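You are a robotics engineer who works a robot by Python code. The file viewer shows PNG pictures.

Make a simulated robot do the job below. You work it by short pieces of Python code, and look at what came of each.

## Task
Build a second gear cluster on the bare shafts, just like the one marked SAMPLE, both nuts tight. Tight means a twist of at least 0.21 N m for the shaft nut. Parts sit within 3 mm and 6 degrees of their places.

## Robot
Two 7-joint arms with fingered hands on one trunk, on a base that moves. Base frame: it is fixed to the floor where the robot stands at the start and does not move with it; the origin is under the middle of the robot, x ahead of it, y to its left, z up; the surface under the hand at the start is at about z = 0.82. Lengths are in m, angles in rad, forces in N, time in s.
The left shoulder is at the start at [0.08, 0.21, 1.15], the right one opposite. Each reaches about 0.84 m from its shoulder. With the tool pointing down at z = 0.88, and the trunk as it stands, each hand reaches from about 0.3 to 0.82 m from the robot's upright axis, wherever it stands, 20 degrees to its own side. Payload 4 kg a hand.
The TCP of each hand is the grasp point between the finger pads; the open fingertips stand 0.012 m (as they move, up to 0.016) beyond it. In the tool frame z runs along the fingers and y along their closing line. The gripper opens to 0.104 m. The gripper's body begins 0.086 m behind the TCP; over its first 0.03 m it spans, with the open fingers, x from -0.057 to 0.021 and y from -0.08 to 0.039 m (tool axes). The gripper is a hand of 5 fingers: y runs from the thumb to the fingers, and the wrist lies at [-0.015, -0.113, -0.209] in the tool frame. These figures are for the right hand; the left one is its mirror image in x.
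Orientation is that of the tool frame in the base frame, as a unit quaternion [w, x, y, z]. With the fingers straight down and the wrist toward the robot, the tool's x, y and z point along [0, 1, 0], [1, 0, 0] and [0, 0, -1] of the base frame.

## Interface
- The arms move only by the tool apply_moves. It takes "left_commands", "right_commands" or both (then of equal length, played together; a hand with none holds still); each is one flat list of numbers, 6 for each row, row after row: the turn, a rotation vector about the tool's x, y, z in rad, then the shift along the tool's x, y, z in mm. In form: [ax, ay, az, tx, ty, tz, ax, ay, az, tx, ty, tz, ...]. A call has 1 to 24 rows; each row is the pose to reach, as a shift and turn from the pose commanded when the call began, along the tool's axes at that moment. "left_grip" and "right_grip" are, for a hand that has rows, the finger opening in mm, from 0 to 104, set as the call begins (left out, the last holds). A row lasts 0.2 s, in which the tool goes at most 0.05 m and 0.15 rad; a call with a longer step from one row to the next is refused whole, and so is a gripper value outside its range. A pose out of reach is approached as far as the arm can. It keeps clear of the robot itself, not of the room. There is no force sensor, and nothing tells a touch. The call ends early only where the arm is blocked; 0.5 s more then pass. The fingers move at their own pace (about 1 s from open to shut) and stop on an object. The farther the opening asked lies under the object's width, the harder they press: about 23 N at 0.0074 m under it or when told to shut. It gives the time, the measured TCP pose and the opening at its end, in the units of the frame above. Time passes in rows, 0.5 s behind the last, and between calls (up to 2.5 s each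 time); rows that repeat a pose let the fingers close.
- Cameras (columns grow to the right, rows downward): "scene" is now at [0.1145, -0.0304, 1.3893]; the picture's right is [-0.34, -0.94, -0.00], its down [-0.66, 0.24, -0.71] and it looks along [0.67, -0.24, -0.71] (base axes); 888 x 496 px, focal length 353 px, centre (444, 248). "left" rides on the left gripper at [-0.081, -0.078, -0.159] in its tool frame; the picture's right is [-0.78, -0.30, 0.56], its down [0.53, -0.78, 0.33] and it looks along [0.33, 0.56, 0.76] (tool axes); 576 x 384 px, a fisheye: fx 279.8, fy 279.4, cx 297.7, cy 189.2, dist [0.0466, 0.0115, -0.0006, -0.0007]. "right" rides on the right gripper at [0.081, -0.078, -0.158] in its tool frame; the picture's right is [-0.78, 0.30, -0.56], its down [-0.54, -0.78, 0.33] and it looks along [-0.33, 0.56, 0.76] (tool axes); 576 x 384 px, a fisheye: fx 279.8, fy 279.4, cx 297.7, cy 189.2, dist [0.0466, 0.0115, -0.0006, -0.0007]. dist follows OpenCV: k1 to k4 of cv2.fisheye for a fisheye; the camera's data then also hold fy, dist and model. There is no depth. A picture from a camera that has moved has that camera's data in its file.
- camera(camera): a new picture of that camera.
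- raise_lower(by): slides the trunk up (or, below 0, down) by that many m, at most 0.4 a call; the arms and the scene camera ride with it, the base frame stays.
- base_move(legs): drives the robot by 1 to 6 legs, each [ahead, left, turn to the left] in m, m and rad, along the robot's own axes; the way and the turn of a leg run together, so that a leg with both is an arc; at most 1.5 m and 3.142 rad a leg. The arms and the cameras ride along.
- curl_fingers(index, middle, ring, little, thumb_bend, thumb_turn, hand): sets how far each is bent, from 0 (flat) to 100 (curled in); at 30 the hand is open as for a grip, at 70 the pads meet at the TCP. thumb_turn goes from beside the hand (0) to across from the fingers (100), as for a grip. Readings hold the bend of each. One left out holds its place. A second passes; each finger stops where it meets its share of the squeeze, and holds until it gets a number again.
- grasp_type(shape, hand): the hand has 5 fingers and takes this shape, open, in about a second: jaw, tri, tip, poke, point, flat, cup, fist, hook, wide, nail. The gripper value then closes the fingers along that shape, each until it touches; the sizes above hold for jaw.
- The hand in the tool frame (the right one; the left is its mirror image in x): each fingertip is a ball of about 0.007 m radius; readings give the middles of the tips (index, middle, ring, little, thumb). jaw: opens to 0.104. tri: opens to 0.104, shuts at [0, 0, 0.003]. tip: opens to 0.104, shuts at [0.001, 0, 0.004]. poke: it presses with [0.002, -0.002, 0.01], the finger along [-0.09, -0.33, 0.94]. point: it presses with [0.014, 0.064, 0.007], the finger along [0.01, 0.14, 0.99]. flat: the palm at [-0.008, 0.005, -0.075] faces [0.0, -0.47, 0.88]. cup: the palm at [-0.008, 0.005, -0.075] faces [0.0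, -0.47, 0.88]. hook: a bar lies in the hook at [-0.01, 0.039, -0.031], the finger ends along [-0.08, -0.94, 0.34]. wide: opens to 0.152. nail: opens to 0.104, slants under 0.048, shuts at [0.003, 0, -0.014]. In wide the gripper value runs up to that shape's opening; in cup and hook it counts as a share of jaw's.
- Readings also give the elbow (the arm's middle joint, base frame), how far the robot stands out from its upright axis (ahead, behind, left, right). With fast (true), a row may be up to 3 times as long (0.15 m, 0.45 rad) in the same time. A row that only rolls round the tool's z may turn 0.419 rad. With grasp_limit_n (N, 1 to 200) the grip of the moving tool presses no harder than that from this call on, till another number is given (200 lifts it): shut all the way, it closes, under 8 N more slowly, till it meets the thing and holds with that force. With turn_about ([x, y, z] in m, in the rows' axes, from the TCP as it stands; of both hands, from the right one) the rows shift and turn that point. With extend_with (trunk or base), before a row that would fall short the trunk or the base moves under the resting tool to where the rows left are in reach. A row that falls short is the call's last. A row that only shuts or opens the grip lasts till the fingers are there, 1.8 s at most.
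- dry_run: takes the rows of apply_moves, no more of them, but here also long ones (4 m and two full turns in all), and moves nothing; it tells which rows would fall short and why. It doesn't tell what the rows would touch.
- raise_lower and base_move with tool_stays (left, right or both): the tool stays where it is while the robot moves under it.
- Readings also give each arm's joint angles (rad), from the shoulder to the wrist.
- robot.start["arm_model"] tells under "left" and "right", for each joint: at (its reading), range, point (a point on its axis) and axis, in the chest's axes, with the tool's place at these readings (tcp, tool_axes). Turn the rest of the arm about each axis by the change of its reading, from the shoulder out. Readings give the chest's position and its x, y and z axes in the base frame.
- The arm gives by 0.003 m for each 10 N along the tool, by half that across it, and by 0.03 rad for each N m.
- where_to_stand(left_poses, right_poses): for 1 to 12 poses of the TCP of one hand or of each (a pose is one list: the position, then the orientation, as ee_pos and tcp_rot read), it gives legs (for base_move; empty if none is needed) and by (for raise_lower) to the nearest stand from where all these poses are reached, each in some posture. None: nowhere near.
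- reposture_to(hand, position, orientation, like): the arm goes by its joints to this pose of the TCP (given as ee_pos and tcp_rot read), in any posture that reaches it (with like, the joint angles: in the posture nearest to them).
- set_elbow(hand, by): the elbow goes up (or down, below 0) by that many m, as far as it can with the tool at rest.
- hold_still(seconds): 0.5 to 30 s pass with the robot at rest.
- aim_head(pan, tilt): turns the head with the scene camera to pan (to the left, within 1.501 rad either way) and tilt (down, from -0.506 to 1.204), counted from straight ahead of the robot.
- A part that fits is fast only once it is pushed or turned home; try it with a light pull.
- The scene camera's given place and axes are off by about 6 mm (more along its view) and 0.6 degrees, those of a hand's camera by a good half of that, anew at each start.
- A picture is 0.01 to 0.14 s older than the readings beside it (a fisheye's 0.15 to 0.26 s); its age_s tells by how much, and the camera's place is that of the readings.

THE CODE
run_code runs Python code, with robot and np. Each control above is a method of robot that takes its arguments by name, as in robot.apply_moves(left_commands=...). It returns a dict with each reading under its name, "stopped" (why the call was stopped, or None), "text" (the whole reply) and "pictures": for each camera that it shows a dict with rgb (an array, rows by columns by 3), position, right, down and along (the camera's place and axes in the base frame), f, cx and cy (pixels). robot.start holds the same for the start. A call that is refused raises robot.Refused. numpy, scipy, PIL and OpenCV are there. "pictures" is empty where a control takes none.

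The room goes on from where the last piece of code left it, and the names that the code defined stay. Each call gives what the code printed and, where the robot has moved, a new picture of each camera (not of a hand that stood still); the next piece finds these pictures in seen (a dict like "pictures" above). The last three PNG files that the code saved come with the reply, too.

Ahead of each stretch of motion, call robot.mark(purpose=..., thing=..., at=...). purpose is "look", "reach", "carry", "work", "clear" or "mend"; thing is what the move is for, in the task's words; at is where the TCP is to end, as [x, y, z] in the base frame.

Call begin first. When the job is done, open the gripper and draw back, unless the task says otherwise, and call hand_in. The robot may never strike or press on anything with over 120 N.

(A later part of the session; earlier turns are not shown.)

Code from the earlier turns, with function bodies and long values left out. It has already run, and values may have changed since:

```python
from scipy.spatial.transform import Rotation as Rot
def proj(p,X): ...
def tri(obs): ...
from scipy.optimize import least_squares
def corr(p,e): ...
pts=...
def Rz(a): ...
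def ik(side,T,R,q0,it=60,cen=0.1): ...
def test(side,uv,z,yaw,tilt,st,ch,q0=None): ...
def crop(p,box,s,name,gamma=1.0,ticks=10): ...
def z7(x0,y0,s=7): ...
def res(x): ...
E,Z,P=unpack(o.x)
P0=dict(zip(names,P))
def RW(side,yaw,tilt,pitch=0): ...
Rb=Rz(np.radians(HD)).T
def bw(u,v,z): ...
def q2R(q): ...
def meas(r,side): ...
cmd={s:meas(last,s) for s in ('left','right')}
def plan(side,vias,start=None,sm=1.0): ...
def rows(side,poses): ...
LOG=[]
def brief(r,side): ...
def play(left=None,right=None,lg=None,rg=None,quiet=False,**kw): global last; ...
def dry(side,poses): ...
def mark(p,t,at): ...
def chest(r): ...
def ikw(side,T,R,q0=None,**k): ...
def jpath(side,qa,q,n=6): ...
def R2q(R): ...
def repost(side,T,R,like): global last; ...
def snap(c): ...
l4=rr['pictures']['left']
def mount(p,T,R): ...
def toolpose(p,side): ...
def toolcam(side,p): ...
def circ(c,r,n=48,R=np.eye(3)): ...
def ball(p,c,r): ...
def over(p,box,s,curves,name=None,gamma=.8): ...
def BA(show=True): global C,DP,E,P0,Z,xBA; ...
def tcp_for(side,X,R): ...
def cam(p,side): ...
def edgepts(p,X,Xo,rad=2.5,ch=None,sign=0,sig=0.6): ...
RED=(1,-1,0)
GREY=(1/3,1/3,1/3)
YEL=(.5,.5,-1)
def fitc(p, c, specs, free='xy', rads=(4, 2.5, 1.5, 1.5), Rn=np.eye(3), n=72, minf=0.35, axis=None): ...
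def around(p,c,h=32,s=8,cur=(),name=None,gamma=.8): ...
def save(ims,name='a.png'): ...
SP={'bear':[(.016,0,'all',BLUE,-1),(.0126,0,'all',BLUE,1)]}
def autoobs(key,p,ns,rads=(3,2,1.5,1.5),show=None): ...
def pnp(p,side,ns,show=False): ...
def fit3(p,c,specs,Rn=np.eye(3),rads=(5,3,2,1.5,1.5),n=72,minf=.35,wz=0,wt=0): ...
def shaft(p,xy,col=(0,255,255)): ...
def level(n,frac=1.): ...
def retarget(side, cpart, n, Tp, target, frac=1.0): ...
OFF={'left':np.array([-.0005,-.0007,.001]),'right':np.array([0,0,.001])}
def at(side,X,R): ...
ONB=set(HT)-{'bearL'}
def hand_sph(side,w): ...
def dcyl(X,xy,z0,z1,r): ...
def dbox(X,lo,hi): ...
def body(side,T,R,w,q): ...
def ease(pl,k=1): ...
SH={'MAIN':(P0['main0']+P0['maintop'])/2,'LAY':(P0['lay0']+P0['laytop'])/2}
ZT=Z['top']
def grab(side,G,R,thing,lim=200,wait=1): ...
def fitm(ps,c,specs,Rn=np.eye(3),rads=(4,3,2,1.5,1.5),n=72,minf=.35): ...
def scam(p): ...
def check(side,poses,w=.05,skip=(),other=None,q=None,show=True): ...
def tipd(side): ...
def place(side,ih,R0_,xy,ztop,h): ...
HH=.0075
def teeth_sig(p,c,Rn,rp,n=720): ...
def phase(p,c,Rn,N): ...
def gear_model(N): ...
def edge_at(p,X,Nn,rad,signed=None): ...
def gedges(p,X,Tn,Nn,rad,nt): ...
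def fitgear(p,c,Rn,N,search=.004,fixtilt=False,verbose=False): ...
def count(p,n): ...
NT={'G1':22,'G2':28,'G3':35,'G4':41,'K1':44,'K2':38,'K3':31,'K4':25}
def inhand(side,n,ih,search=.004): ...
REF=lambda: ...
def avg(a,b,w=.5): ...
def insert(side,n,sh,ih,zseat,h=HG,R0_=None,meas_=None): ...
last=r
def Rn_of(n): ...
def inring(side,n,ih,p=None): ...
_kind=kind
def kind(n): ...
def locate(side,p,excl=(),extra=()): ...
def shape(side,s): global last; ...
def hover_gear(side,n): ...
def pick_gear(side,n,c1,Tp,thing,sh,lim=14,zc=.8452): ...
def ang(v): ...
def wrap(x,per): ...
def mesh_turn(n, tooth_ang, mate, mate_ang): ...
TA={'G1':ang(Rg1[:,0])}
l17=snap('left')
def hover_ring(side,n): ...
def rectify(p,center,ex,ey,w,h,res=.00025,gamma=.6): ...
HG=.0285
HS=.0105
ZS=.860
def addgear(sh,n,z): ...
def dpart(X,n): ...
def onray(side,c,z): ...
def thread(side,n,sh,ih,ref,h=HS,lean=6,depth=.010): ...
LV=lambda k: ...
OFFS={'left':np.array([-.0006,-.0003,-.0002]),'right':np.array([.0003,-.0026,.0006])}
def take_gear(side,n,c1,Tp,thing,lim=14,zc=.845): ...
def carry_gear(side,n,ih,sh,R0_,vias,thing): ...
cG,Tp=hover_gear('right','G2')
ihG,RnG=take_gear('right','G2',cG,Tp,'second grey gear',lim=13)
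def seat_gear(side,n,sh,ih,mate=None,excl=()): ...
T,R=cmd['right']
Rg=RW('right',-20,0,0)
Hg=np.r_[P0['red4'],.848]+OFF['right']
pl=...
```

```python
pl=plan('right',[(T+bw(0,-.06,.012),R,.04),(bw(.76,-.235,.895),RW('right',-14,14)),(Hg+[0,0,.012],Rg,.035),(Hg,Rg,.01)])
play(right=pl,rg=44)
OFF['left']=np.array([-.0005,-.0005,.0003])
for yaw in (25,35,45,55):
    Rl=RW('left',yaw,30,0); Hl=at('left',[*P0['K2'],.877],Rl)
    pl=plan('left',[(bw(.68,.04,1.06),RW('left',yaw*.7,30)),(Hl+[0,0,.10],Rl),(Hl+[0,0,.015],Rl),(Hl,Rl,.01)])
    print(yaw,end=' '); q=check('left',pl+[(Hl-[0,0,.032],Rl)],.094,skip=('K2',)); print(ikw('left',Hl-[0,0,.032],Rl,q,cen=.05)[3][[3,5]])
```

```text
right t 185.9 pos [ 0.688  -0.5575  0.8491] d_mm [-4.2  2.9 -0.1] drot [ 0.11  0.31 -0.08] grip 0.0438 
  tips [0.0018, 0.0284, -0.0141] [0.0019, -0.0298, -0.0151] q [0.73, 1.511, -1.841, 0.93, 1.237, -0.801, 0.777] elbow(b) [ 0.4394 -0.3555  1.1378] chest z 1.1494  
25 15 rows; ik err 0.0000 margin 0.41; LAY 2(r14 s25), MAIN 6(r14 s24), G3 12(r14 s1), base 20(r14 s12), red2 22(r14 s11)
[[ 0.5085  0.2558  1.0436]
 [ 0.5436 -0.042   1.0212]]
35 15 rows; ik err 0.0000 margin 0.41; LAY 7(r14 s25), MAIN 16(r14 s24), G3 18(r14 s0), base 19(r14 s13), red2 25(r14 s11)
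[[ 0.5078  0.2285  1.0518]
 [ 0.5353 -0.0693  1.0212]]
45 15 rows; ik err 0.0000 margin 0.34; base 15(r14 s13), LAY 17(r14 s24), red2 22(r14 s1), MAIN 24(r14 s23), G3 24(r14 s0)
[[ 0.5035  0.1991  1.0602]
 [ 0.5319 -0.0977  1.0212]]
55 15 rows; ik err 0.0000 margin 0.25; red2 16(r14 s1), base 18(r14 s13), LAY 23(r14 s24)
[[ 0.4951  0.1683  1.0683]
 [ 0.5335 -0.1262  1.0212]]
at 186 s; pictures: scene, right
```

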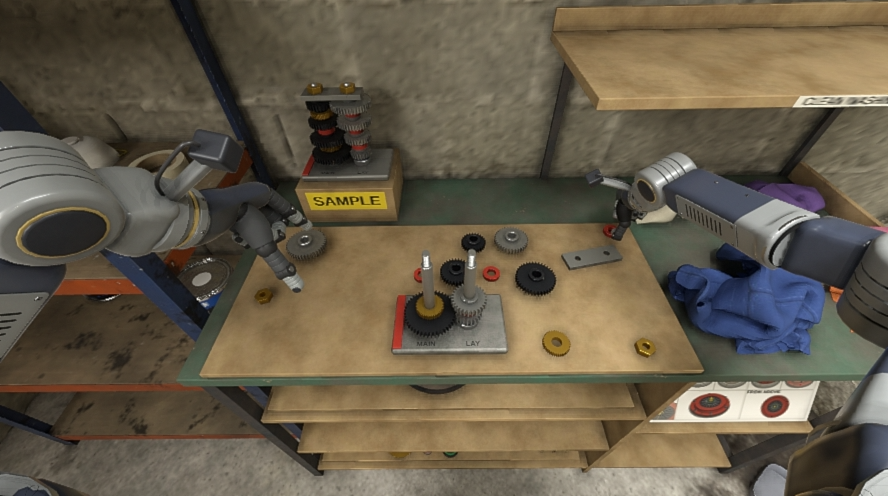

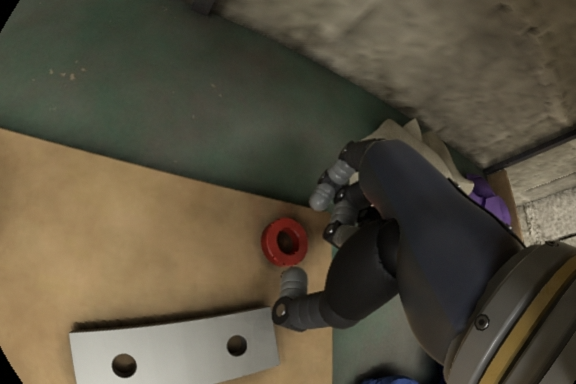

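```python
Rl=RW('left',57,30,0); Hl=at('left',[*P0['K2'],.877],Rl)
pl=plan('left',[(bw(.68,.04,1.065),RW('left',40,30)),(Hl+[0,0,.11],Rl),(Hl+[0,0,.015],Rl),(Hl,Rl,.01)])
check('left',pl,.094,skip=('K2',)); dry('left',pl)
mark('reach','second black gear',Hl-[0,0,.032]); play(left=ease(pl),lg=96)
```

```text
14 rows; ik err 0.0000 margin 0.22; 
14 rows: every row is in reach
left fingertips at the last pose, as now bent (base frame): [[0.666, -0.292, 0.876], [0.601, -0.3, 0.916], [0.588, -0.288, 0.915], [0.579, -0.278, 0.915], [0.581, -0.358, 0.877]]
left t 189.6 pos [ 0.6233 -0.3235  0.8808] d_mm [-0.4 -0.9  1.2] drot [ 0.19 -0.02  0.07] grip 0.0956 
  tips [0.0006, 0.0518, 0.0041] [0.0, -0.0565, 0.0025] q [-0.468, 1.382, -1.595, 0.922, 0.649, -1.651, 2.597] elbow(b) [0.4999 0.1616 1.0902] chest z 1.148
at 190 s; pictures: scene, left
```

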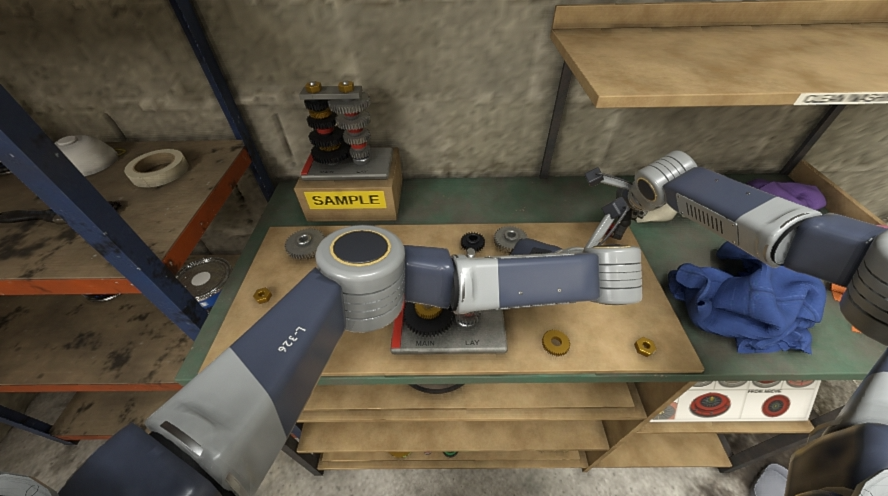

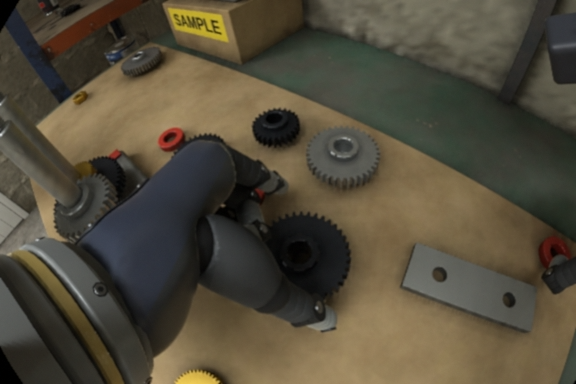

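```python
cK,Tp=hover_gear('left','K2')
T,R=cmd['left']; check('left',[(T-[0,0,z],R) for z in (0,.016,.032)],.094,skip=('K2',));
```

```text
['brassR', 'red4'] pnp [-0.0004  0.0022  0.     -0.0005 -0.0001  0.0007] [-0.   0.1]
off [-0.   1.7  2.2] rot [ 0.17 -0.14  0.12]
K2 off map mm [-1.4  0.1  0. ] bias [-0.2  0.2  0.2] [-0.5  1.2] (0.2, 0.29, 0.57)
3 rows; ik err 0.0000 margin 0.36; red2 15(r2 s1), base 19(r2 s13), LAY 25(r2 s24)
at 190 s; pictures: a.png
```

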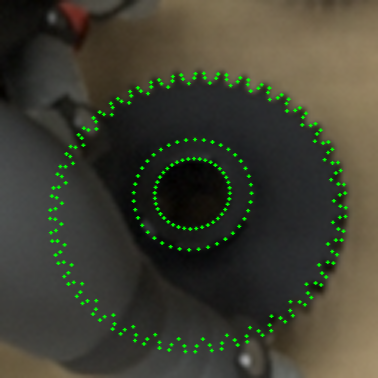

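```python
SP['hole']=[(.0065,0,'all',GREY,1)]
def kind(n): return 'top' if n.endswith('top') else 'hole' if n in('h1','h2') else _kind(n)
p=snap('left'); pr,(Tp,Rp)=pnp(p,'left',['h1','h2','red3'],True); print(cmd['left'][0]-Tp)
c1,Rn,q,cur=fitgear(pr,np.r_[P0['K2'],Z['hub']],np.eye(3),38,fixtilt=True); print(c1,P0['K2'],Z['hub']); d=pr['position']-c1; c1=c1+d*(Z['hub']-c1[2])/d[2]
def take_gear(side,n,c1,Tp,thing,lim=14,zc=.845):
    off=cmd[side][0]-Tp; OFF[side]=np.r_[off[:2],(OFF[side][2]+2*off[2])/3]
    R=cmd[side][1]; G=at(side,[*c1[:2],zc],R); ih=(R.T@(c1-G+OFF[side]),R.T@[0,0,1.])
    gap=grab(side,G,R,thing,lim=lim,wait=2)
    assert abs(gap-(2*NT[n]/1000+.007))<.006,'odd width'
    ih2,Rn,im,_=inhand(side,n,ih); save([im]); assert np.linalg.norm(ih2[0]-ih[0])<.005
    ONB.discard(n); return avg(ih,ih2,.7),Rn
ihK,RnK=take_gear('left','K2',c1,Tp,'second black gear',lim=16)
carry_gear('left','K2',ihK,'MAIN',RW('left',0,30,0),lambda G,Rg,H,R:[(G+[0,0,.12],Rg,.04),(bw(.67,-.04,H[2]+.014),RW('left',42,30),.04),(H+bw(.01,-.02,.014),R,.035)],'second black gear')
```

```text
pnp [ 0.0001  0.0016 -0.0002 -0.0005  0.0002  0.0004] [ 0.1 -0.1 -0.1  0.1 -0.   0. ]
[-0.0006  0.0021  0.0017]
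[ 0.6233 -0.3249  0.8592] [ 0.6243 -0.3244] 0.8581654501237118
left t 190.9 pos [ 0.6246 -0.3199  0.8482] d_mm [ 1.7  0.4 -0.4] drot [ 0.24 -0.17  0.11] grip 0.0956 
  tips [0.0006, 0.0518, 0.0041] [0.0, -0.0565, 0.0025] q [-0.473, 1.321, -1.607, 0.897, 0.611, -1.607, 2.625] elbow(b) [0.4958 0.1638 1.0735] chest z 1.148  
left t 192.8 pos [ 0.6246 -0.3198  0.8486] d_mm [1.7 0.5 0. ] drot [ 0.24 -0.17  0.11] grip 0.0845 
  tips [-0.0004, 0.0408, 0.0067] [-0.0007, -0.0425, 0.0028] q [-0.473, 1.321, -1.607, 0.897, 0.611, -1.607, 2.623] elbow(b) [0.496  0.1657 1.0731] chest z 1.148  
tip distance 0.08339178616626461
in hand shift mm [-1.3 -0.3  0.8] tilt change deg [-2.   0.3  1.2] (0.22, 0.28, 0.61)
16 rows; ik err 0.0000 margin 0.17; base 22(r0 s13), red2 24(r0 s0), LAY 25(r0 s24)
left t 196.7 pos [ 0.6029 -0.0964  1.0545] d_mm [1.1 0.7 2.1] drot [-0.01  0.02 -0.07] grip 0.0003 
  tips [-0.0019, 0.0045, 0.004] [0.0, -0.0072, 0.0032] q [0.764, 1.443, -1.161, 2.072, 1.15, -1.328, 1.435] elbow(b) [0.4289 0.4972 1.107 ] chest z 1.1514
at 197 s; pictures: scene, left, a.png
```

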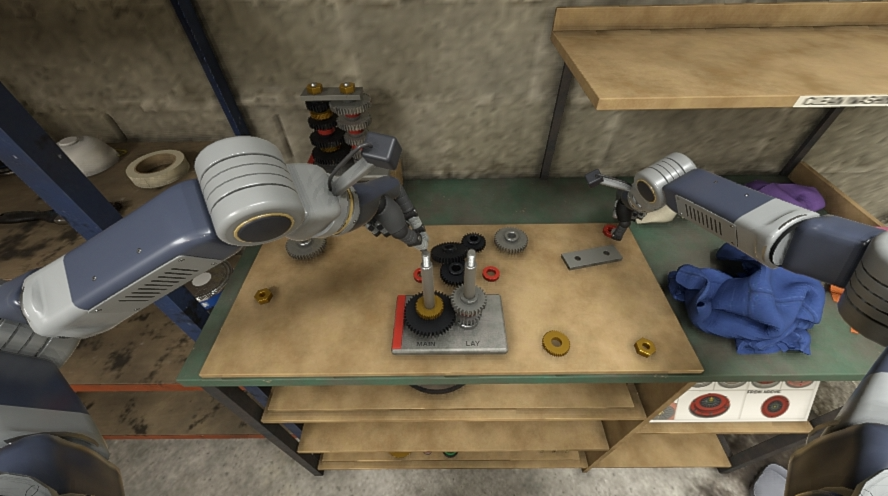

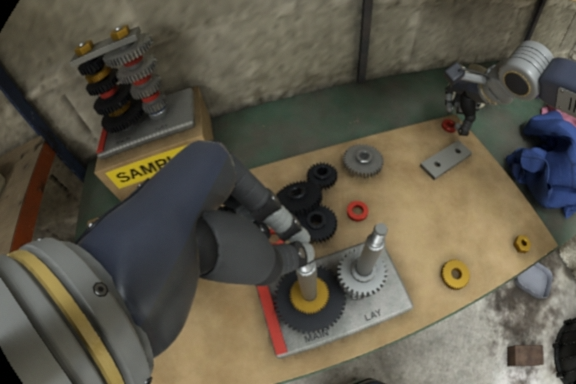

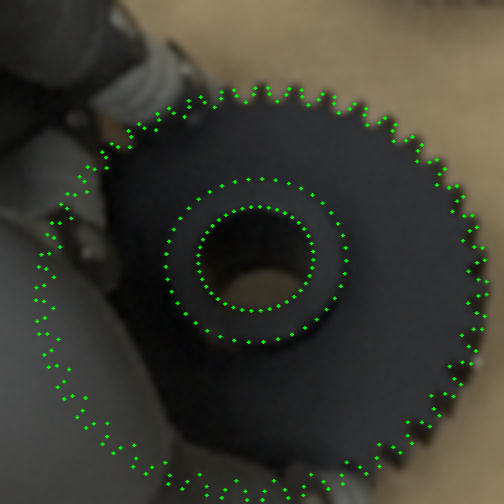

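```python
l19=snap('left'); s14=snap('scene'); r19=snap('right')
pl_,(Tp,Rp)=pnp(l19,'left',['laytop','red2','brassR','h1','h2'],True); print(cmd['left'][0]-Tp)
Cs=scam(s14); cur=lambda p:[(p,circ([*P0[n],Z['hub']],.015,20)) for n in ('K3','K4','G3')]+[(p,circ([*P0[n],Z['red']],.017,20)) for n in ('red2','red3')]
save([over(s14,(405,220,505,295),9,cur(Cs),gamma=.5),over(l19,(265,150,375,250),7,cur(pl_),gamma=.5)])
```

```text
pnp [-0.0001 -0.001  -0.0002 -0.003   0.0024  0.0011] [-0.1 -0.4  0.1  0.5 -0.1  0.2  0.3  0.3 -0.1 -0.4]
[-0.0024 -0.0008 -0.0013]
at 197 s; pictures: a.png
```

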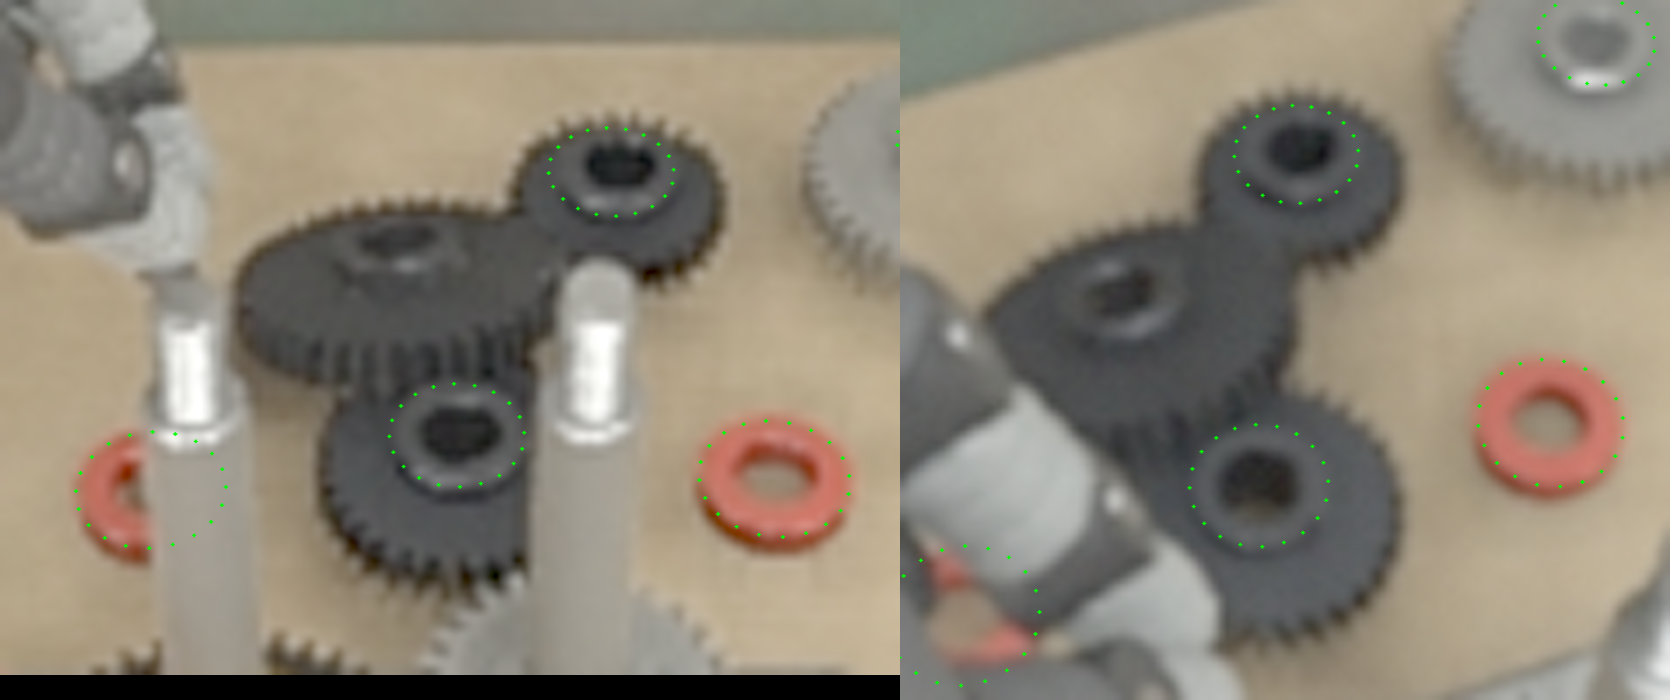

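```python
a=z7(405,220,9); b=z7(265,150,7)
X,e=tri([(Cs,*a(397,241)),(pl_,*b(1121-900,294))]); print(Rb@X,e)
# rim points (tooth tips of the upper face) picked by eye
ps_=[(238,292),(262,255),(320,222),(400,205),(480,210),(300,340),(380,347),(460,335),(530,305)]
pl2=[(90,312),(140,262),(210,230),(280,222),(385,270),(392,320),(360,368),(300,405),(230,425)]
def f(x):
    c=x[:3]; Rn=Rot.from_rotvec([x[3],x[4],0]).as_matrix(); r=[]
    for p,g,pp_,hc in ((Cs,a,ps_,(397,241)),(pl_,b,pl2,(221,294))):
        u=proj(p,circ(c-Rn[:,2]*HH,.0395,720,Rn)); r+=[np.linalg.norm(u-g(*q),axis=1).min() for q in pp_]; r+=list(2*(proj(p,c)-g(*hc)))
    return np.array(r)
o=least_squares(f,np.r_[X,Rb.T[:2,:2]@[0,.4]],diff_step=None,x_scale=[.001]*3+[.02]*2); cK2=o.x[:3]; RK2=Rot.from_rotvec([*o.x[3:],0]).as_matrix(); print(Rb@cK2,Rb@RK2[:,2],np.degrees(np.arccos(RK2[2,2])),np.round(o.fun,1))
cur=lambda p:[(p,circ(cK2-RK2[:,2]*h,r_,40,RK2)) for h,r_ in ((0,.015),(HH,.04),(.021,.04))]
save([over(s14,(405,220,505,295),7,cur(Cs),gamma=.5),over(l19,(265,150,375,250),6,cur(pl_),gamma=.5)])
print('lowest',circ(cK2-RK2[:,2]*.021,.038,60,RK2)[:,2].min(),circ(cK2-RK2[:,2]*HG,.015,60,RK2)[:,2].min(),{n:Rb[:2,:2]@P0[n] for n in ('K3','K4','red3','red2')})
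```

```text
[0.7689 0.0681 0.8625] [array([-0.3,  0.2]), array([ 0.3, -0.3])]
[0.7698 0.0681 0.8608] [0.389  0.0837 0.9174] 23.445543517872792 [ 0.8  0.5  0.2  0.4  0.1  0.1  0.   0.1  0.3 -0.5  0.9  0.6  0.   0.1  0.5  1.3  0.1  0.6  0.3  0.2  0.4 -0.2]
lowest 0.8264428435336887 0.828711966966737 {'K3': array([0.7139, 0.0551]), 'K4': array([0.7959, 0.016 ]), 'red3': array([0.7143, 0.1243]), 'red2': array([ 0.7152, -0.017 ])}
at 197 s; pictures: a.png
```

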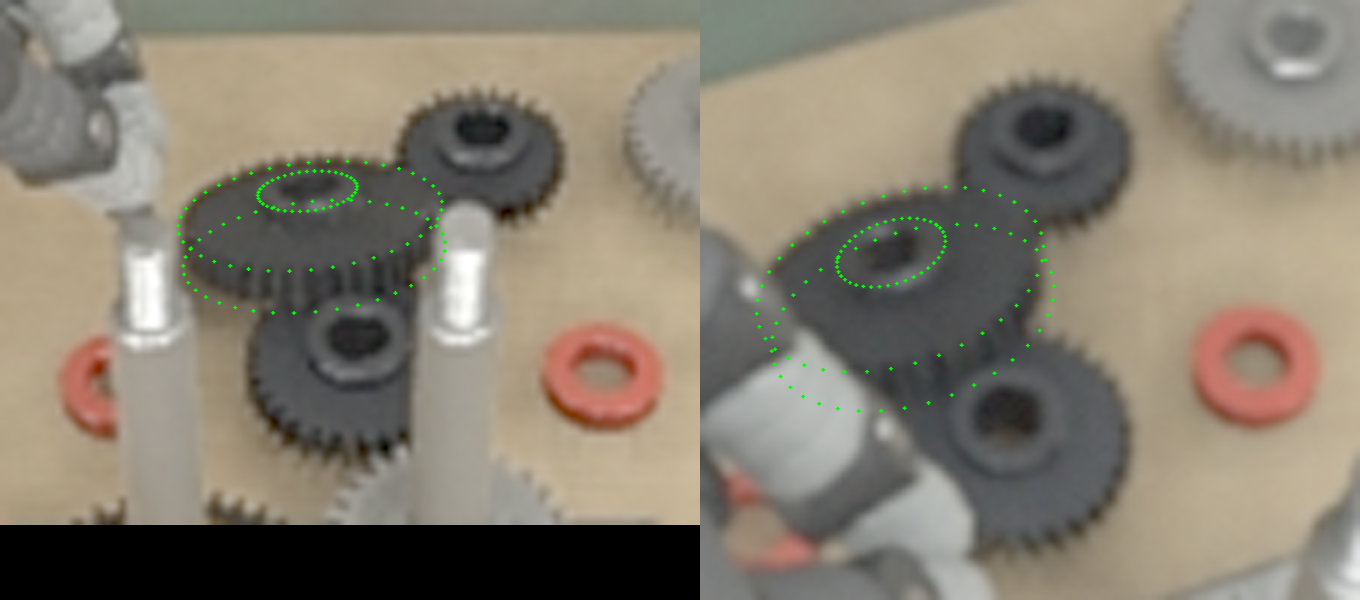

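```python
_body=body
def body(side,T,R,w,q):
    X,r=_body(side,T,R,w,q); r=r.copy(); r[21:27]=[.058,.048,.045,.045,.045,.045]; r[18]=.052; return X,r
nK=Rb.T@np.array([.37,.08,.925]); nK/=np.linalg.norm(nK); cK2=bw(.7695,.068,.863); mK=cK2-nK*(HG/2-.001); Lp=level(nK).T
for yaw in (55,62,70,78):
  for tl in (26,30):
    R=Lp@RW('left',yaw,tl); G=at('left',mK,R); print(yaw,tl,end=' '); q=check('left',[(G,R)],.092); p_=ikw('left',G,R,q,cen=.05); print('     ',p_[0],p_[3][3],p_[3][5],'tips z',[(G+R@[0,y,.003])[2].round(4) for y in (.052,-.055)])
```

```text
55 26 1 rows; ik err 0.0000 margin 0.49; K3 6(r0 s4), MAIN 22(r0 s25)
      [ 0.0017  1.3538 -1.4427  0.9154  0.9222 -1.52    1.9995] [0.5203 0.3003 1.0842] [0.6915 0.0531 1.0794] tips z [np.float64(0.8356), np.float64(0.8654)]
55 30 1 rows; ik err 0.0000 margin 0.51; K3 6(r0 s4), MAIN 17(r0 s25)
      [ 0.0458  1.3213 -1.4267  1.0021  0.8588 -1.5     2.07  ] [0.5167 0.313  1.0744] [0.6789 0.0598 1.0753] tips z [np.float64(0.8356), np.float64(0.8653)]
62 26 1 rows; ik err 0.0000 margin 0.42; K3 7(r0 s4), MAIN 20(r0 s25), K4 21(r0 s4)
      [-0.0685  1.3684 -1.4474  0.8295  0.9213 -1.5846  2.0815] [0.5221 0.2797 1.0885] [0.6962 0.0348 1.0791] tips z [np.float64(0.8374), np.float64(0.8636)]
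62 30 1 rows; ik err 0.0000 margin 0.44; K3 7(r0 s4), MAIN 12(r0 s25), K4 21(r0 s4)
      [-0.0244  1.3382 -1.4312  0.9234  0.8573 -1.5701  2.1573] [0.5196 0.2927 1.0794] [0.6829 0.0402 1.0754] tips z [np.float64(0.8374), np.float64(0.8636)]
70 26 1 rows; ik err 0.0000 margin 0.35; K3 11(r0 s4), K4 14(r0 s4), MAIN 18(r0 s24)
      [-0.1579  1.383  -1.4484  0.7028  0.923  -1.6502  2.157 ] [0.5218 0.2533 1.0929] [0.7042 0.0147 1.0777] tips z [np.float64(0.8397), np.float64(0.8613)]
70 30 1 rows; ik err 0.0000 margin 0.36; K3 11(r0 s4), MAIN 13(r0 s25), K4 14(r0 s4)
      [-0.1124  1.356  -1.4333  0.807   0.8614 -1.6415  2.2399] [0.5209 0.2669 1.0846] [0.6902 0.0186 1.0744] tips z [np.float64(0.8397), np.float64(0.8613)]
78 26 1 rows; ik err 0.0000 margin 0.30; K4 7(r0 s4), MAIN 14(r0 s24), K3 15(r0 s4)
      [-0.2624  1.3961 -1.4414  0.5349  0.921  -1.7028  2.2092] [0.5182 0.2226 1.0966] [ 0.7146 -0.004   1.0751] tips z [np.float64(0.8422), np.float64(0.8588)]
78 30 1 rows; ik err 0.0000 margin 0.30; K4 7(r0 s4), MAIN 9(r0 s24), K3 15(r0 s4)
      [-0.2117  1.3719 -1.4295  0.6559  0.8653 -1.7007  2.3018] [0.5193 0.2377 1.0892] [ 0.7002 -0.0019  1.0721] tips z [np.float64(0.8422), np.float64(0.8588)]
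at 197 s; pictures: none, as the robot has not moved
```

```python
OFF['left']=np.array([-.0008,-.0005,.0003]); IT=np.array([.0003,.0525,.004])
Rd=RW('left',-30,12,14); fi=lambda X,R=Rd:np.asarray(X)-R@IT+OFF['left']
T,R=cmd['left']; Hd=fi(cK2+nK*.02)
pl=plan('left',[(T+bw(.07,.02,.01),RW('left',-12,24,5)),(Hd+[0,0,.04],Rd),(Hd,Rd,.014)])
END=bw(.797,.128,.857)
check('left',pl+[(fi(cK2-nK*.003),Rd),(fi(END),Rd)],.096); dry('left',pl)
mark('mend','second black gear',fi(END)); play(left=ease(pl),lg=96)
```

```text
12 rows; ik err 0.0000 margin 0.59; K3 19(r10 s0), K4 23(r10 s0)
10 rows: every row is in reach
left fingertips at the last pose, as now bent (base frame): [[0.724, -0.155, 0.894], [0.743, -0.145, 0.943], [0.755, -0.131, 0.948], [0.765, -0.123, 0.953], [0.718, -0.145, 0.897]]
left t 199.1 pos [ 0.7234 -0.1506  0.8982] d_mm [-0.4  0.2 -0.2] drot [0.13 0.23 0.02] grip 0.0926 
  tips [-0.0002, 0.0553, 0.0028] [0.0001, -0.0561, 0.0025] q [0.323, 1.372, -1.351, 1.101, 1.375, -1.237, 0.298] elbow(b) [0.501  0.3921 1.0891] chest z 1.1516
at 199 s; pictures: scene, left
```

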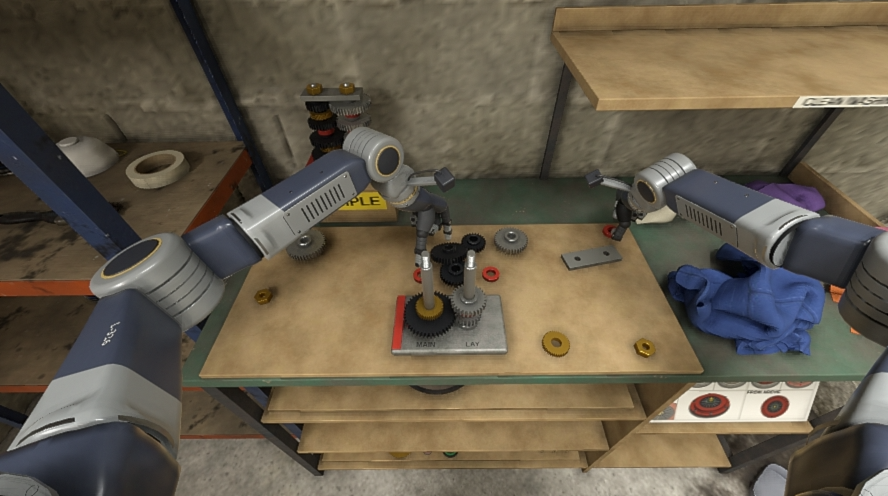

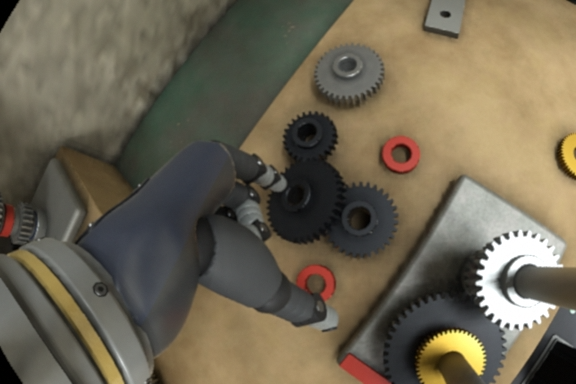

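```python
l20=snap('left'); s15=snap('scene'); pr,(Tp,Rp)=pnp(l20,'left',['red2','red3','h1','h2','brassR'],True); print(cmd['left'][0]-Tp)
c,Rn,q,cur=fitgear(pr,cK2,Lp,38,search=.004); print(Rb@c,Rb@Rn[:,2],q); ft=last['left_fingertips']; print(Rb@(Tp+Rp@ft[0]))
tc=toolcam('left',l20)
save([around(pr,c,75,4,cur+[(tc,ball(tc,ft[0],.007),(255,255,0))],gamma=.5),over(s15,(400,205,500,295),6,[(scam(s15),circ(c,.0095,20,Rn))],gamma=.5)])
```

```text
pnp [-0.0005 -0.001  -0.0005  0.0006  0.      0.0011] [ 0.2  0.  -0.2 -0.1]
[-0.0006 -0.0006 -0.001 ]
[0.7683 0.0688 0.8636] [0.3376 0.0615 0.9393] (0.18, 0.37, 0.67)
[0.7791 0.0679 0.8833]
at 199 s; pictures: a.png
```

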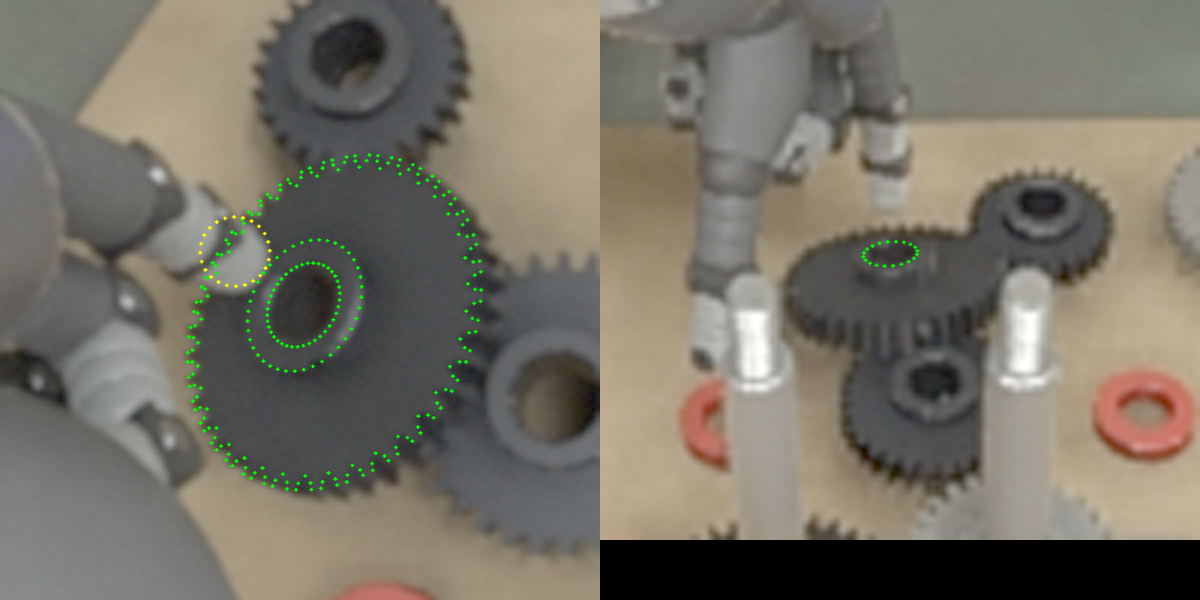

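```python
OFF['left']=np.array([-.0006,-.0006,-.0005]); IT=np.array([0,.0545,.003]); nK=Rn[:,2]; cK2=c
END=bw(.798,.130,.8565)
pl=plan('left',[(fi(cK2+nK*.009),Rd,.008),(fi(cK2-nK*.002),Rd,.005),(fi(cK2-nK*.002+bw(.003,.004,-.001)),Rd,.004),(fi((cK2-nK*.002)*.6+END*.4-[0,0,.002]),Rd,.01),(fi(END),Rd,.01)],sm=.7)
play(left=pl)
```

```text
left t 202.2 pos [ 0.7624 -0.1     0.8747] d_mm [ 0.1 -1.   2.7] drot [-0.64 -0.17 -0.27] grip 0.0921 
  tips [-0.0004, 0.0486, 0.0047] [0.0001, -0.0561, 0.0025] q [0.421, 1.326, -1.339, 1.033, 1.405, -1.211, 0.11] elbow(b) [0.4831 0.4172 1.074 ] chest z 1.1497
at 202 s; pictures: scene, left
```

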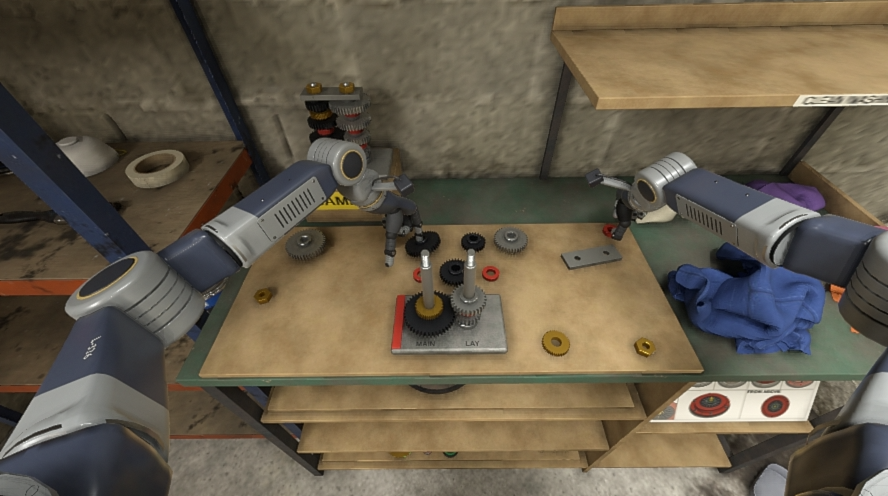

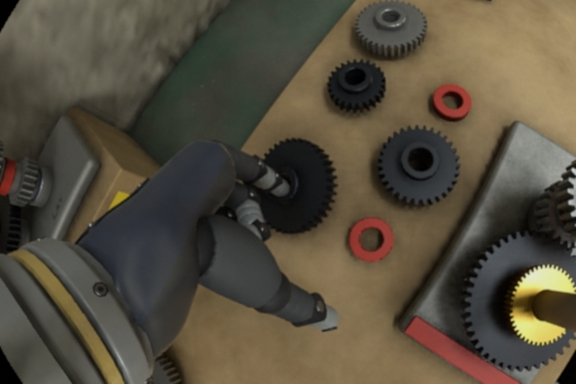

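```python
T,R=cmd['left']; P0['K2']=bw(.789,.124,0)[:2]; ONB.add('K2')
Rl=RW('left',-30,30,0); Hl=at('left',[*P0['K2'],.877],Rl)
pl=plan('left',[(T+bw(-.001,0,.008),R,.006),(T+bw(0,0,.028),R,.016),(Hl+[0,0,.006],Rl,.03),(Hl,Rl,.01)])
check('left',pl[3:]+[(Hl-[0,0,.032],Rl)],.094,skip=('K2',)); play(left=ease(pl))
```

```text
6 rows; ik err 0.0000 margin 0.75; red3 14(r5 s4)
left t 204.1 pos [ 0.7884 -0.1402  0.8784] d_mm [ 0.5  1.1 -0.4] drot [-0.05  0.07  0.21] grip 0.0953 
  tips [-0.0001, 0.053, 0.0044] [0.0001, -0.0561, 0.0025] q [0.4, 1.189, -1.145, 0.852, 1.611, -1.051, -0.143] elbow(b) [0.4711 0.4043 1.0318] chest z 1.1493
at 204 s; pictures: scene, left
```

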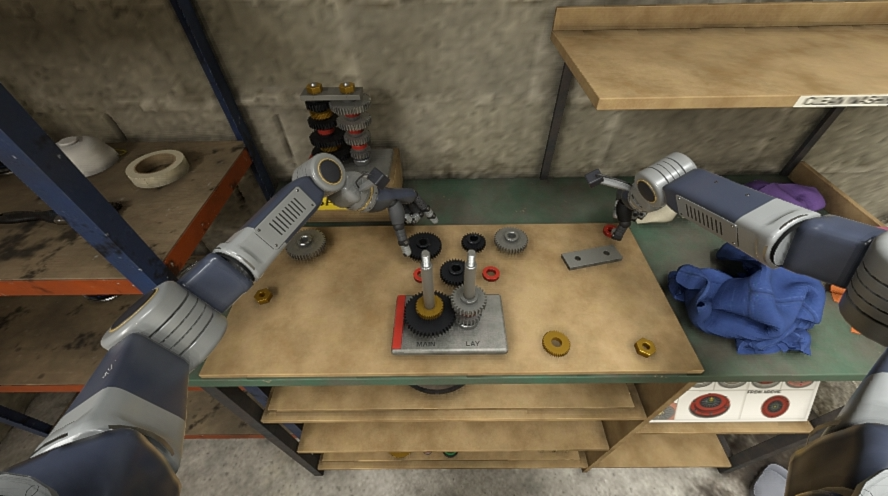

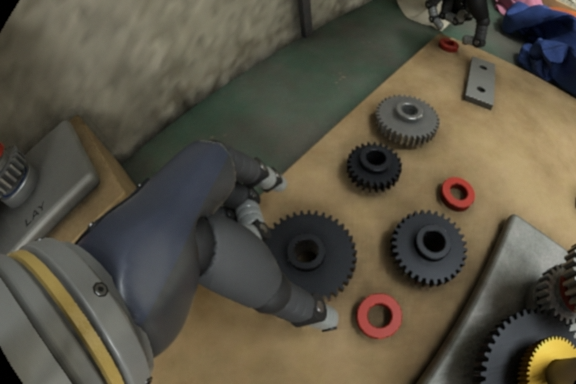

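```python
l21=snap('left'); s16=snap('scene'); pr,(Tp,Rp)=pnp(l21,'left',['red2','red3','h1','h2','brassR'],True); print(cmd['left'][0]-Tp)
c,Rn,q,cur=fitgear(pr,np.r_[P0['K2'],Z['hub']],np.eye(3),38,search=.009); print(Rb@c,Rb@Rn[:,2],q); ims=[around(pr,c,66,4,cur,gamma=.5)]; cK=c
for n in ('K3','K4'):
    c,Rn,q,cur=fitgear(pr,np.r_[P0[n],Z['hub']],np.eye(3),NT[n],fixtilt=True); d=pr['position']-c; c=c+d*(Z['hub']-c[2])/d[2]; print(n,c[:2]-P0[n],q); P0[n]=c[:2]; ims.append(around(pr,c,44,5,cur,gamma=.5))
save(ims)
```

```text
pnp [ 0.0005  0.0015 -0.0016 -0.0018  0.0007  0.0084] [ 0.2 -0.3 -0.1  0.1  0.3  0.1 -0.2  0.2]
[-0.0007 -0.0032  0.0007]
[0.7873 0.1234 0.8572] [-0.0114 -0.0221  0.9997] (0.21, 0.33, 0.63)
K3 [-0.0005  0.0011] (0.2, 0.58, 0.83)
K4 [ 0.     -0.0009] (0.23, 0.5, 0.86)
at 204 s; pictures: a.png
```

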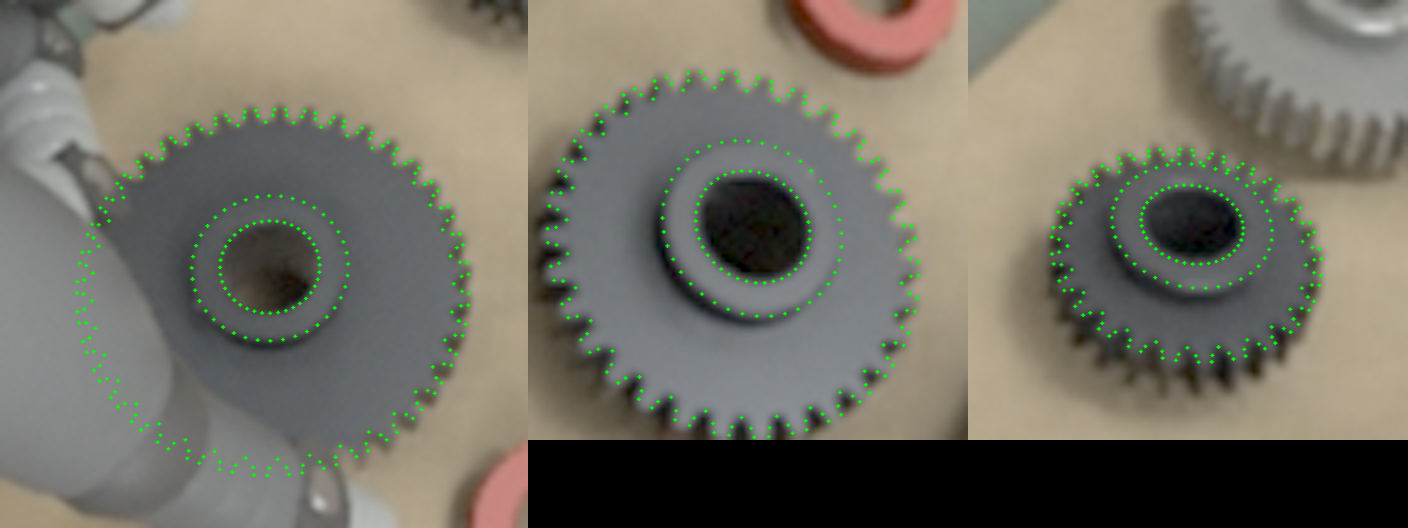

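```python
d=pr['position']-cK; c1=cK+d*(Z['hub']-cK[2])/d[2]; P0['K2']=c1[:2]
OFF['left']=np.array([-.0007,-.0015,.0005]); R=RW('left',-30,30,-.7); G=at('left',[*c1[:2],.8455],R); ih=(R.T@(c1-G+OFF['left']),R.T@[0,0,1.])
mark('mend','second black gear',G)
play(left=plan('left',[(G+[0,0,.008],R,.016),(G,R,.007)])); play(left=[cmd['left']]*2,lg=0,grasp_limit_n=11); print(tipd('left'))
ih1,Rn,im1,_=inhand('left','K2',ih)
if abs(tipd('left')-.084)<.005 and last['left_fingertips'][0][2]<.0056:
    mark('carry','second black gear',[*SH['MAIN'],.917]); play(left=plan('left',[(G+[0,0,.008],R,.008),(G+[0,0,.035],R,.016)])); ih2,_,im2,_=inhand('left','K2',ih1); save([im1,im2]); ONB.discard('K2')
else: save([im1])
```

```text
left t 205.4 pos [ 0.7862 -0.1406  0.8471] d_mm [ 0.5  1.2 -1.3] drot [0.13 0.13 0.2 ] grip 0.0953 
  tips [-0.0001, 0.053, 0.0044] [0.0001, -0.0561, 0.0025] q [0.389, 1.127, -1.136, 0.826, 1.599, -1.007, -0.201] elbow(b) [0.4696 0.3963 1.0142] chest z 1.1493  
left t 207.9 pos [ 0.7875 -0.1405  0.848 ] d_mm [ 1.8  1.3 -0.4] drot [0.13 0.13 0.2 ] grip 0.0844 
  tips [0.0004, 0.0442, 0.0057] [0.0, -0.0427, 0.0032] q [0.391, 1.129, -1.136, 0.829, 1.599, -1.007, -0.199] elbow(b) [0.4666 0.3964 1.0137] chest z 1.1493  
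0.08693687364979259
in hand shift mm [-0.3  1.8  1.2] tilt change deg [-1.7 -0.9  1. ] (0.22, 0.29, 0.61)
at 208 s; pictures: scene, left, a.png
```

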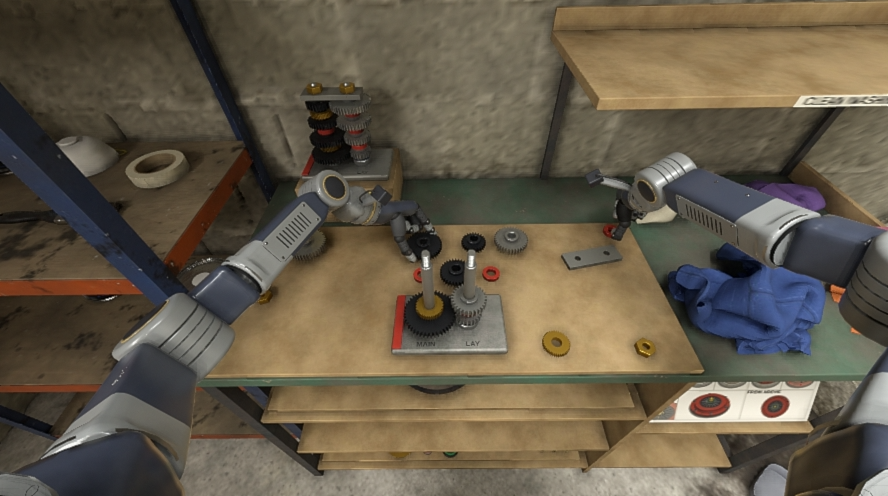

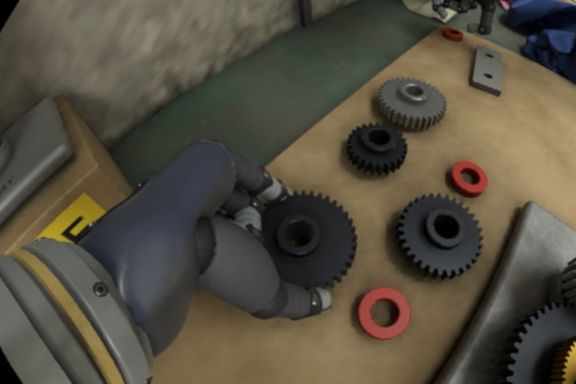

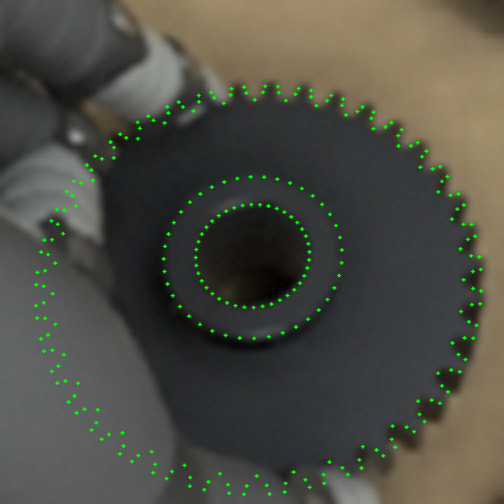

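```python
for r in LOG:
    if 135<r['t']<140 or 189<r['t']<193 or r['t']>203: print(r['t'],r['left_grip_width'],r['left_bend'],r['left_fingertips'])
l22=snap('left'); s17=snap('scene'); tc=toolcam('left',l22); ft=last['left_fingertips']
save([over(l22,(200,140,370,330),4,[(tc,ball(tc,ft[i],.007)) for i in (0,1,4)],gamma=.45),crop(s17,(375,190,455,270),9,None,.5)])
```

```text
136.1 0.0916 [31.0, 93.0, 95.0, 96.0, 34.0, 97.0] [[0.0001, 0.0583, 0.0022], [0.0092, -0.0034, -0.0479], [0.0253, -0.0068, -0.0549], [0.0359, -0.0074, -0.062], [0.0007, -0.0606, 0.0014]]
137.6 0.0795 [41.0, 98.0, 99.0, 100.0, 38.0, 99.0] [[-0.0003, 0.0452, 0.0033], [0.0092, -0.0044, -0.0537], [0.0248, -0.0072, -0.0609], [0.0357, -0.0082, -0.0671], [-0.0004, -0.0481, 0.0028]]
139.5 0.0793 [41.0, 100.0, 100.0, 100.0, 38.0, 99.0] [[0.002, 0.045, 0.0041], [0.0086, -0.0023, -0.0588], [0.025, -0.0046, -0.0647], [0.0374, -0.0063, -0.0706], [0.0004, -0.0481, 0.0026]]
189.6 0.0956 [34.0, 93.0, 95.0, 96.0, 33.0, 98.0] [[0.0006, 0.0518, 0.0041], [0.0096, -0.0042, -0.0471], [0.0247, -0.0073, -0.056], [0.036, -0.0082, -0.0622], [0.0, -0.0565, 0.0025]]
190.9 0.0956 [34.0, 93.0, 95.0, 96.0, 33.0, 98.0] [[0.0006, 0.0518, 0.0041], [0.0096, -0.0042, -0.0471], [0.0247, -0.0073, -0.056], [0.036, -0.0082, -0.0622], [0.0, -0.0565, 0.0025]]
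192.8 0.0845 [40.0, 99.0, 100.0, 100.0, 42.0, 100.0] [[-0.0004, 0.0408, 0.0067], [0.0085, -0.0029, -0.0562], [0.0241, -0.0068, -0.064], [0.0363, -0.0068, -0.068], [-0.0007, -0.0425, 0.0028]]
204.1 0.0953 [33.0, 93.0, 95.0, 96.0, 33.0, 97.0] [[-0.0001, 0.053, 0.0044], [0.0095, -0.0029, -0.0471], [0.0256, -0.0069, -0.0549], [0.0365, -0.0089, -0.0609], [0.0001, -0.0561, 0.0025]]
205.4 0.0953 [33.0, 93.0, 95.0, 96.0, 33.0, 97.0] [[-0.0001, 0.053, 0.0044], [0.0095, -0.0029, -0.0471], [0.0256, -0.0069, -0.0549], [0.0365, -0.0089, -0.0609], [0.0001, -0.0561, 0.0025]]
207.9 0.0844 [38.0, 100.0, 100.0, 100.0, 42.0, 100.0] [[0.0004, 0.0442, 0.0057], [0.0093, -0.0023, -0.0595], [0.0248, -0.0047, -0.064], [0.037, -0.0072, -0.0698], [0.0, -0.0427, 0.0032]]
at 208 s; pictures: a.png
```

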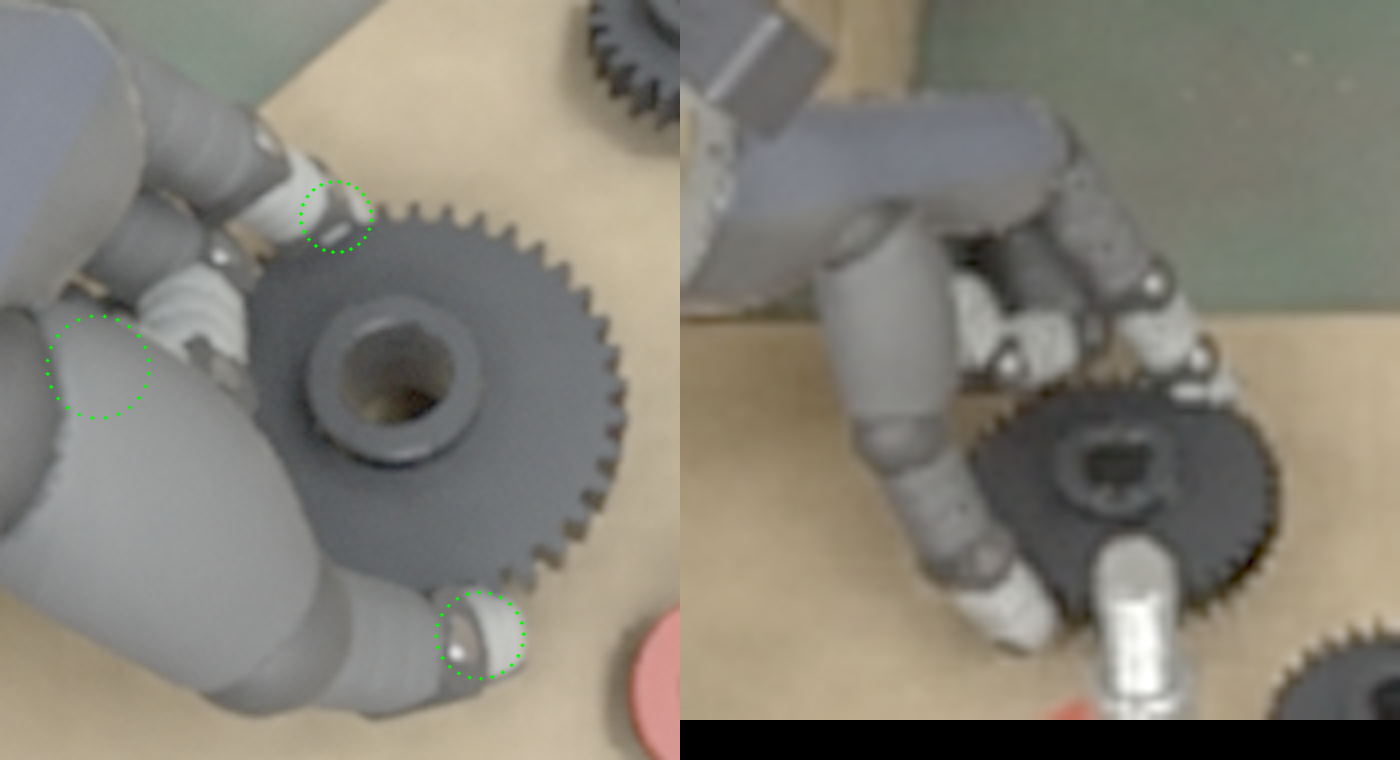

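```python
pr,(Tp,Rp)=pnp(l22,'left',['red2','red3','h1','h2'],True)
def spnp(p,ns):
    d=DP['s2'].copy(); X=np.array([np.r_[P0[n],Z[pts[n][0]]] for n in ns])
    for it in range(2):
        pp=corr(p,E['s']+d); uv=np.array([proj(pp,fitc(pp,x,SP[kind(n)],'xy',rads=(2,1.5))[0]) for n,x in zip(ns,X)])
        f=lambda d:np.r_[((proj(corr(p,E['s']+d),X)-uv)/.3).ravel(),(d-DP['s2'])/np.array([.001]*3+[.002]*3)]
        d=least_squares(f,d,x_scale=1e-3,loss='cauchy',f_scale=2).x
    return corr(p,E['s']+d)
Cs=spnp(s17,['red2','brassR']); a=z7(200,140,4); b=z7(375,190,9)
for n,u,v in [('PIP',(265,140),(475,283)),('DIP',(318,178),(523,357))]:
    X,e=tri([(pr,*a(*u)),(Cs,*b(*v))]); print(n,Rp.T@(X-Tp),X[2],e)
print(Tp,[(Tp+Rp@ft[i])[2] for i in (0,4)])
save([crop(x,(245,150,315,220),7,None,.45) for x in (l4,l17,l22)])
```

```text
pnp [-0.0003  0.0006 -0.001   0.0018  0.0022  0.0007] [-0.   0.3 -0.1 -0.1  0.3 -0.1 -0.  -0.1]
PIP [-0.0128  0.0349 -0.035 ] 0.8847937455752634 [array([-0. , -0.3]), array([-0. ,  0.1])]
DIP [-0.0053  0.0433 -0.0075] 0.8574453958407698 [array([0.1, 0.9]), array([ 0.2, -0.3])]
[ 0.7874 -0.1407  0.8478] [np.float64(0.8431366937410097), np.float64(0.8445938281578983)]
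at 208 s; pictures: a.png
```

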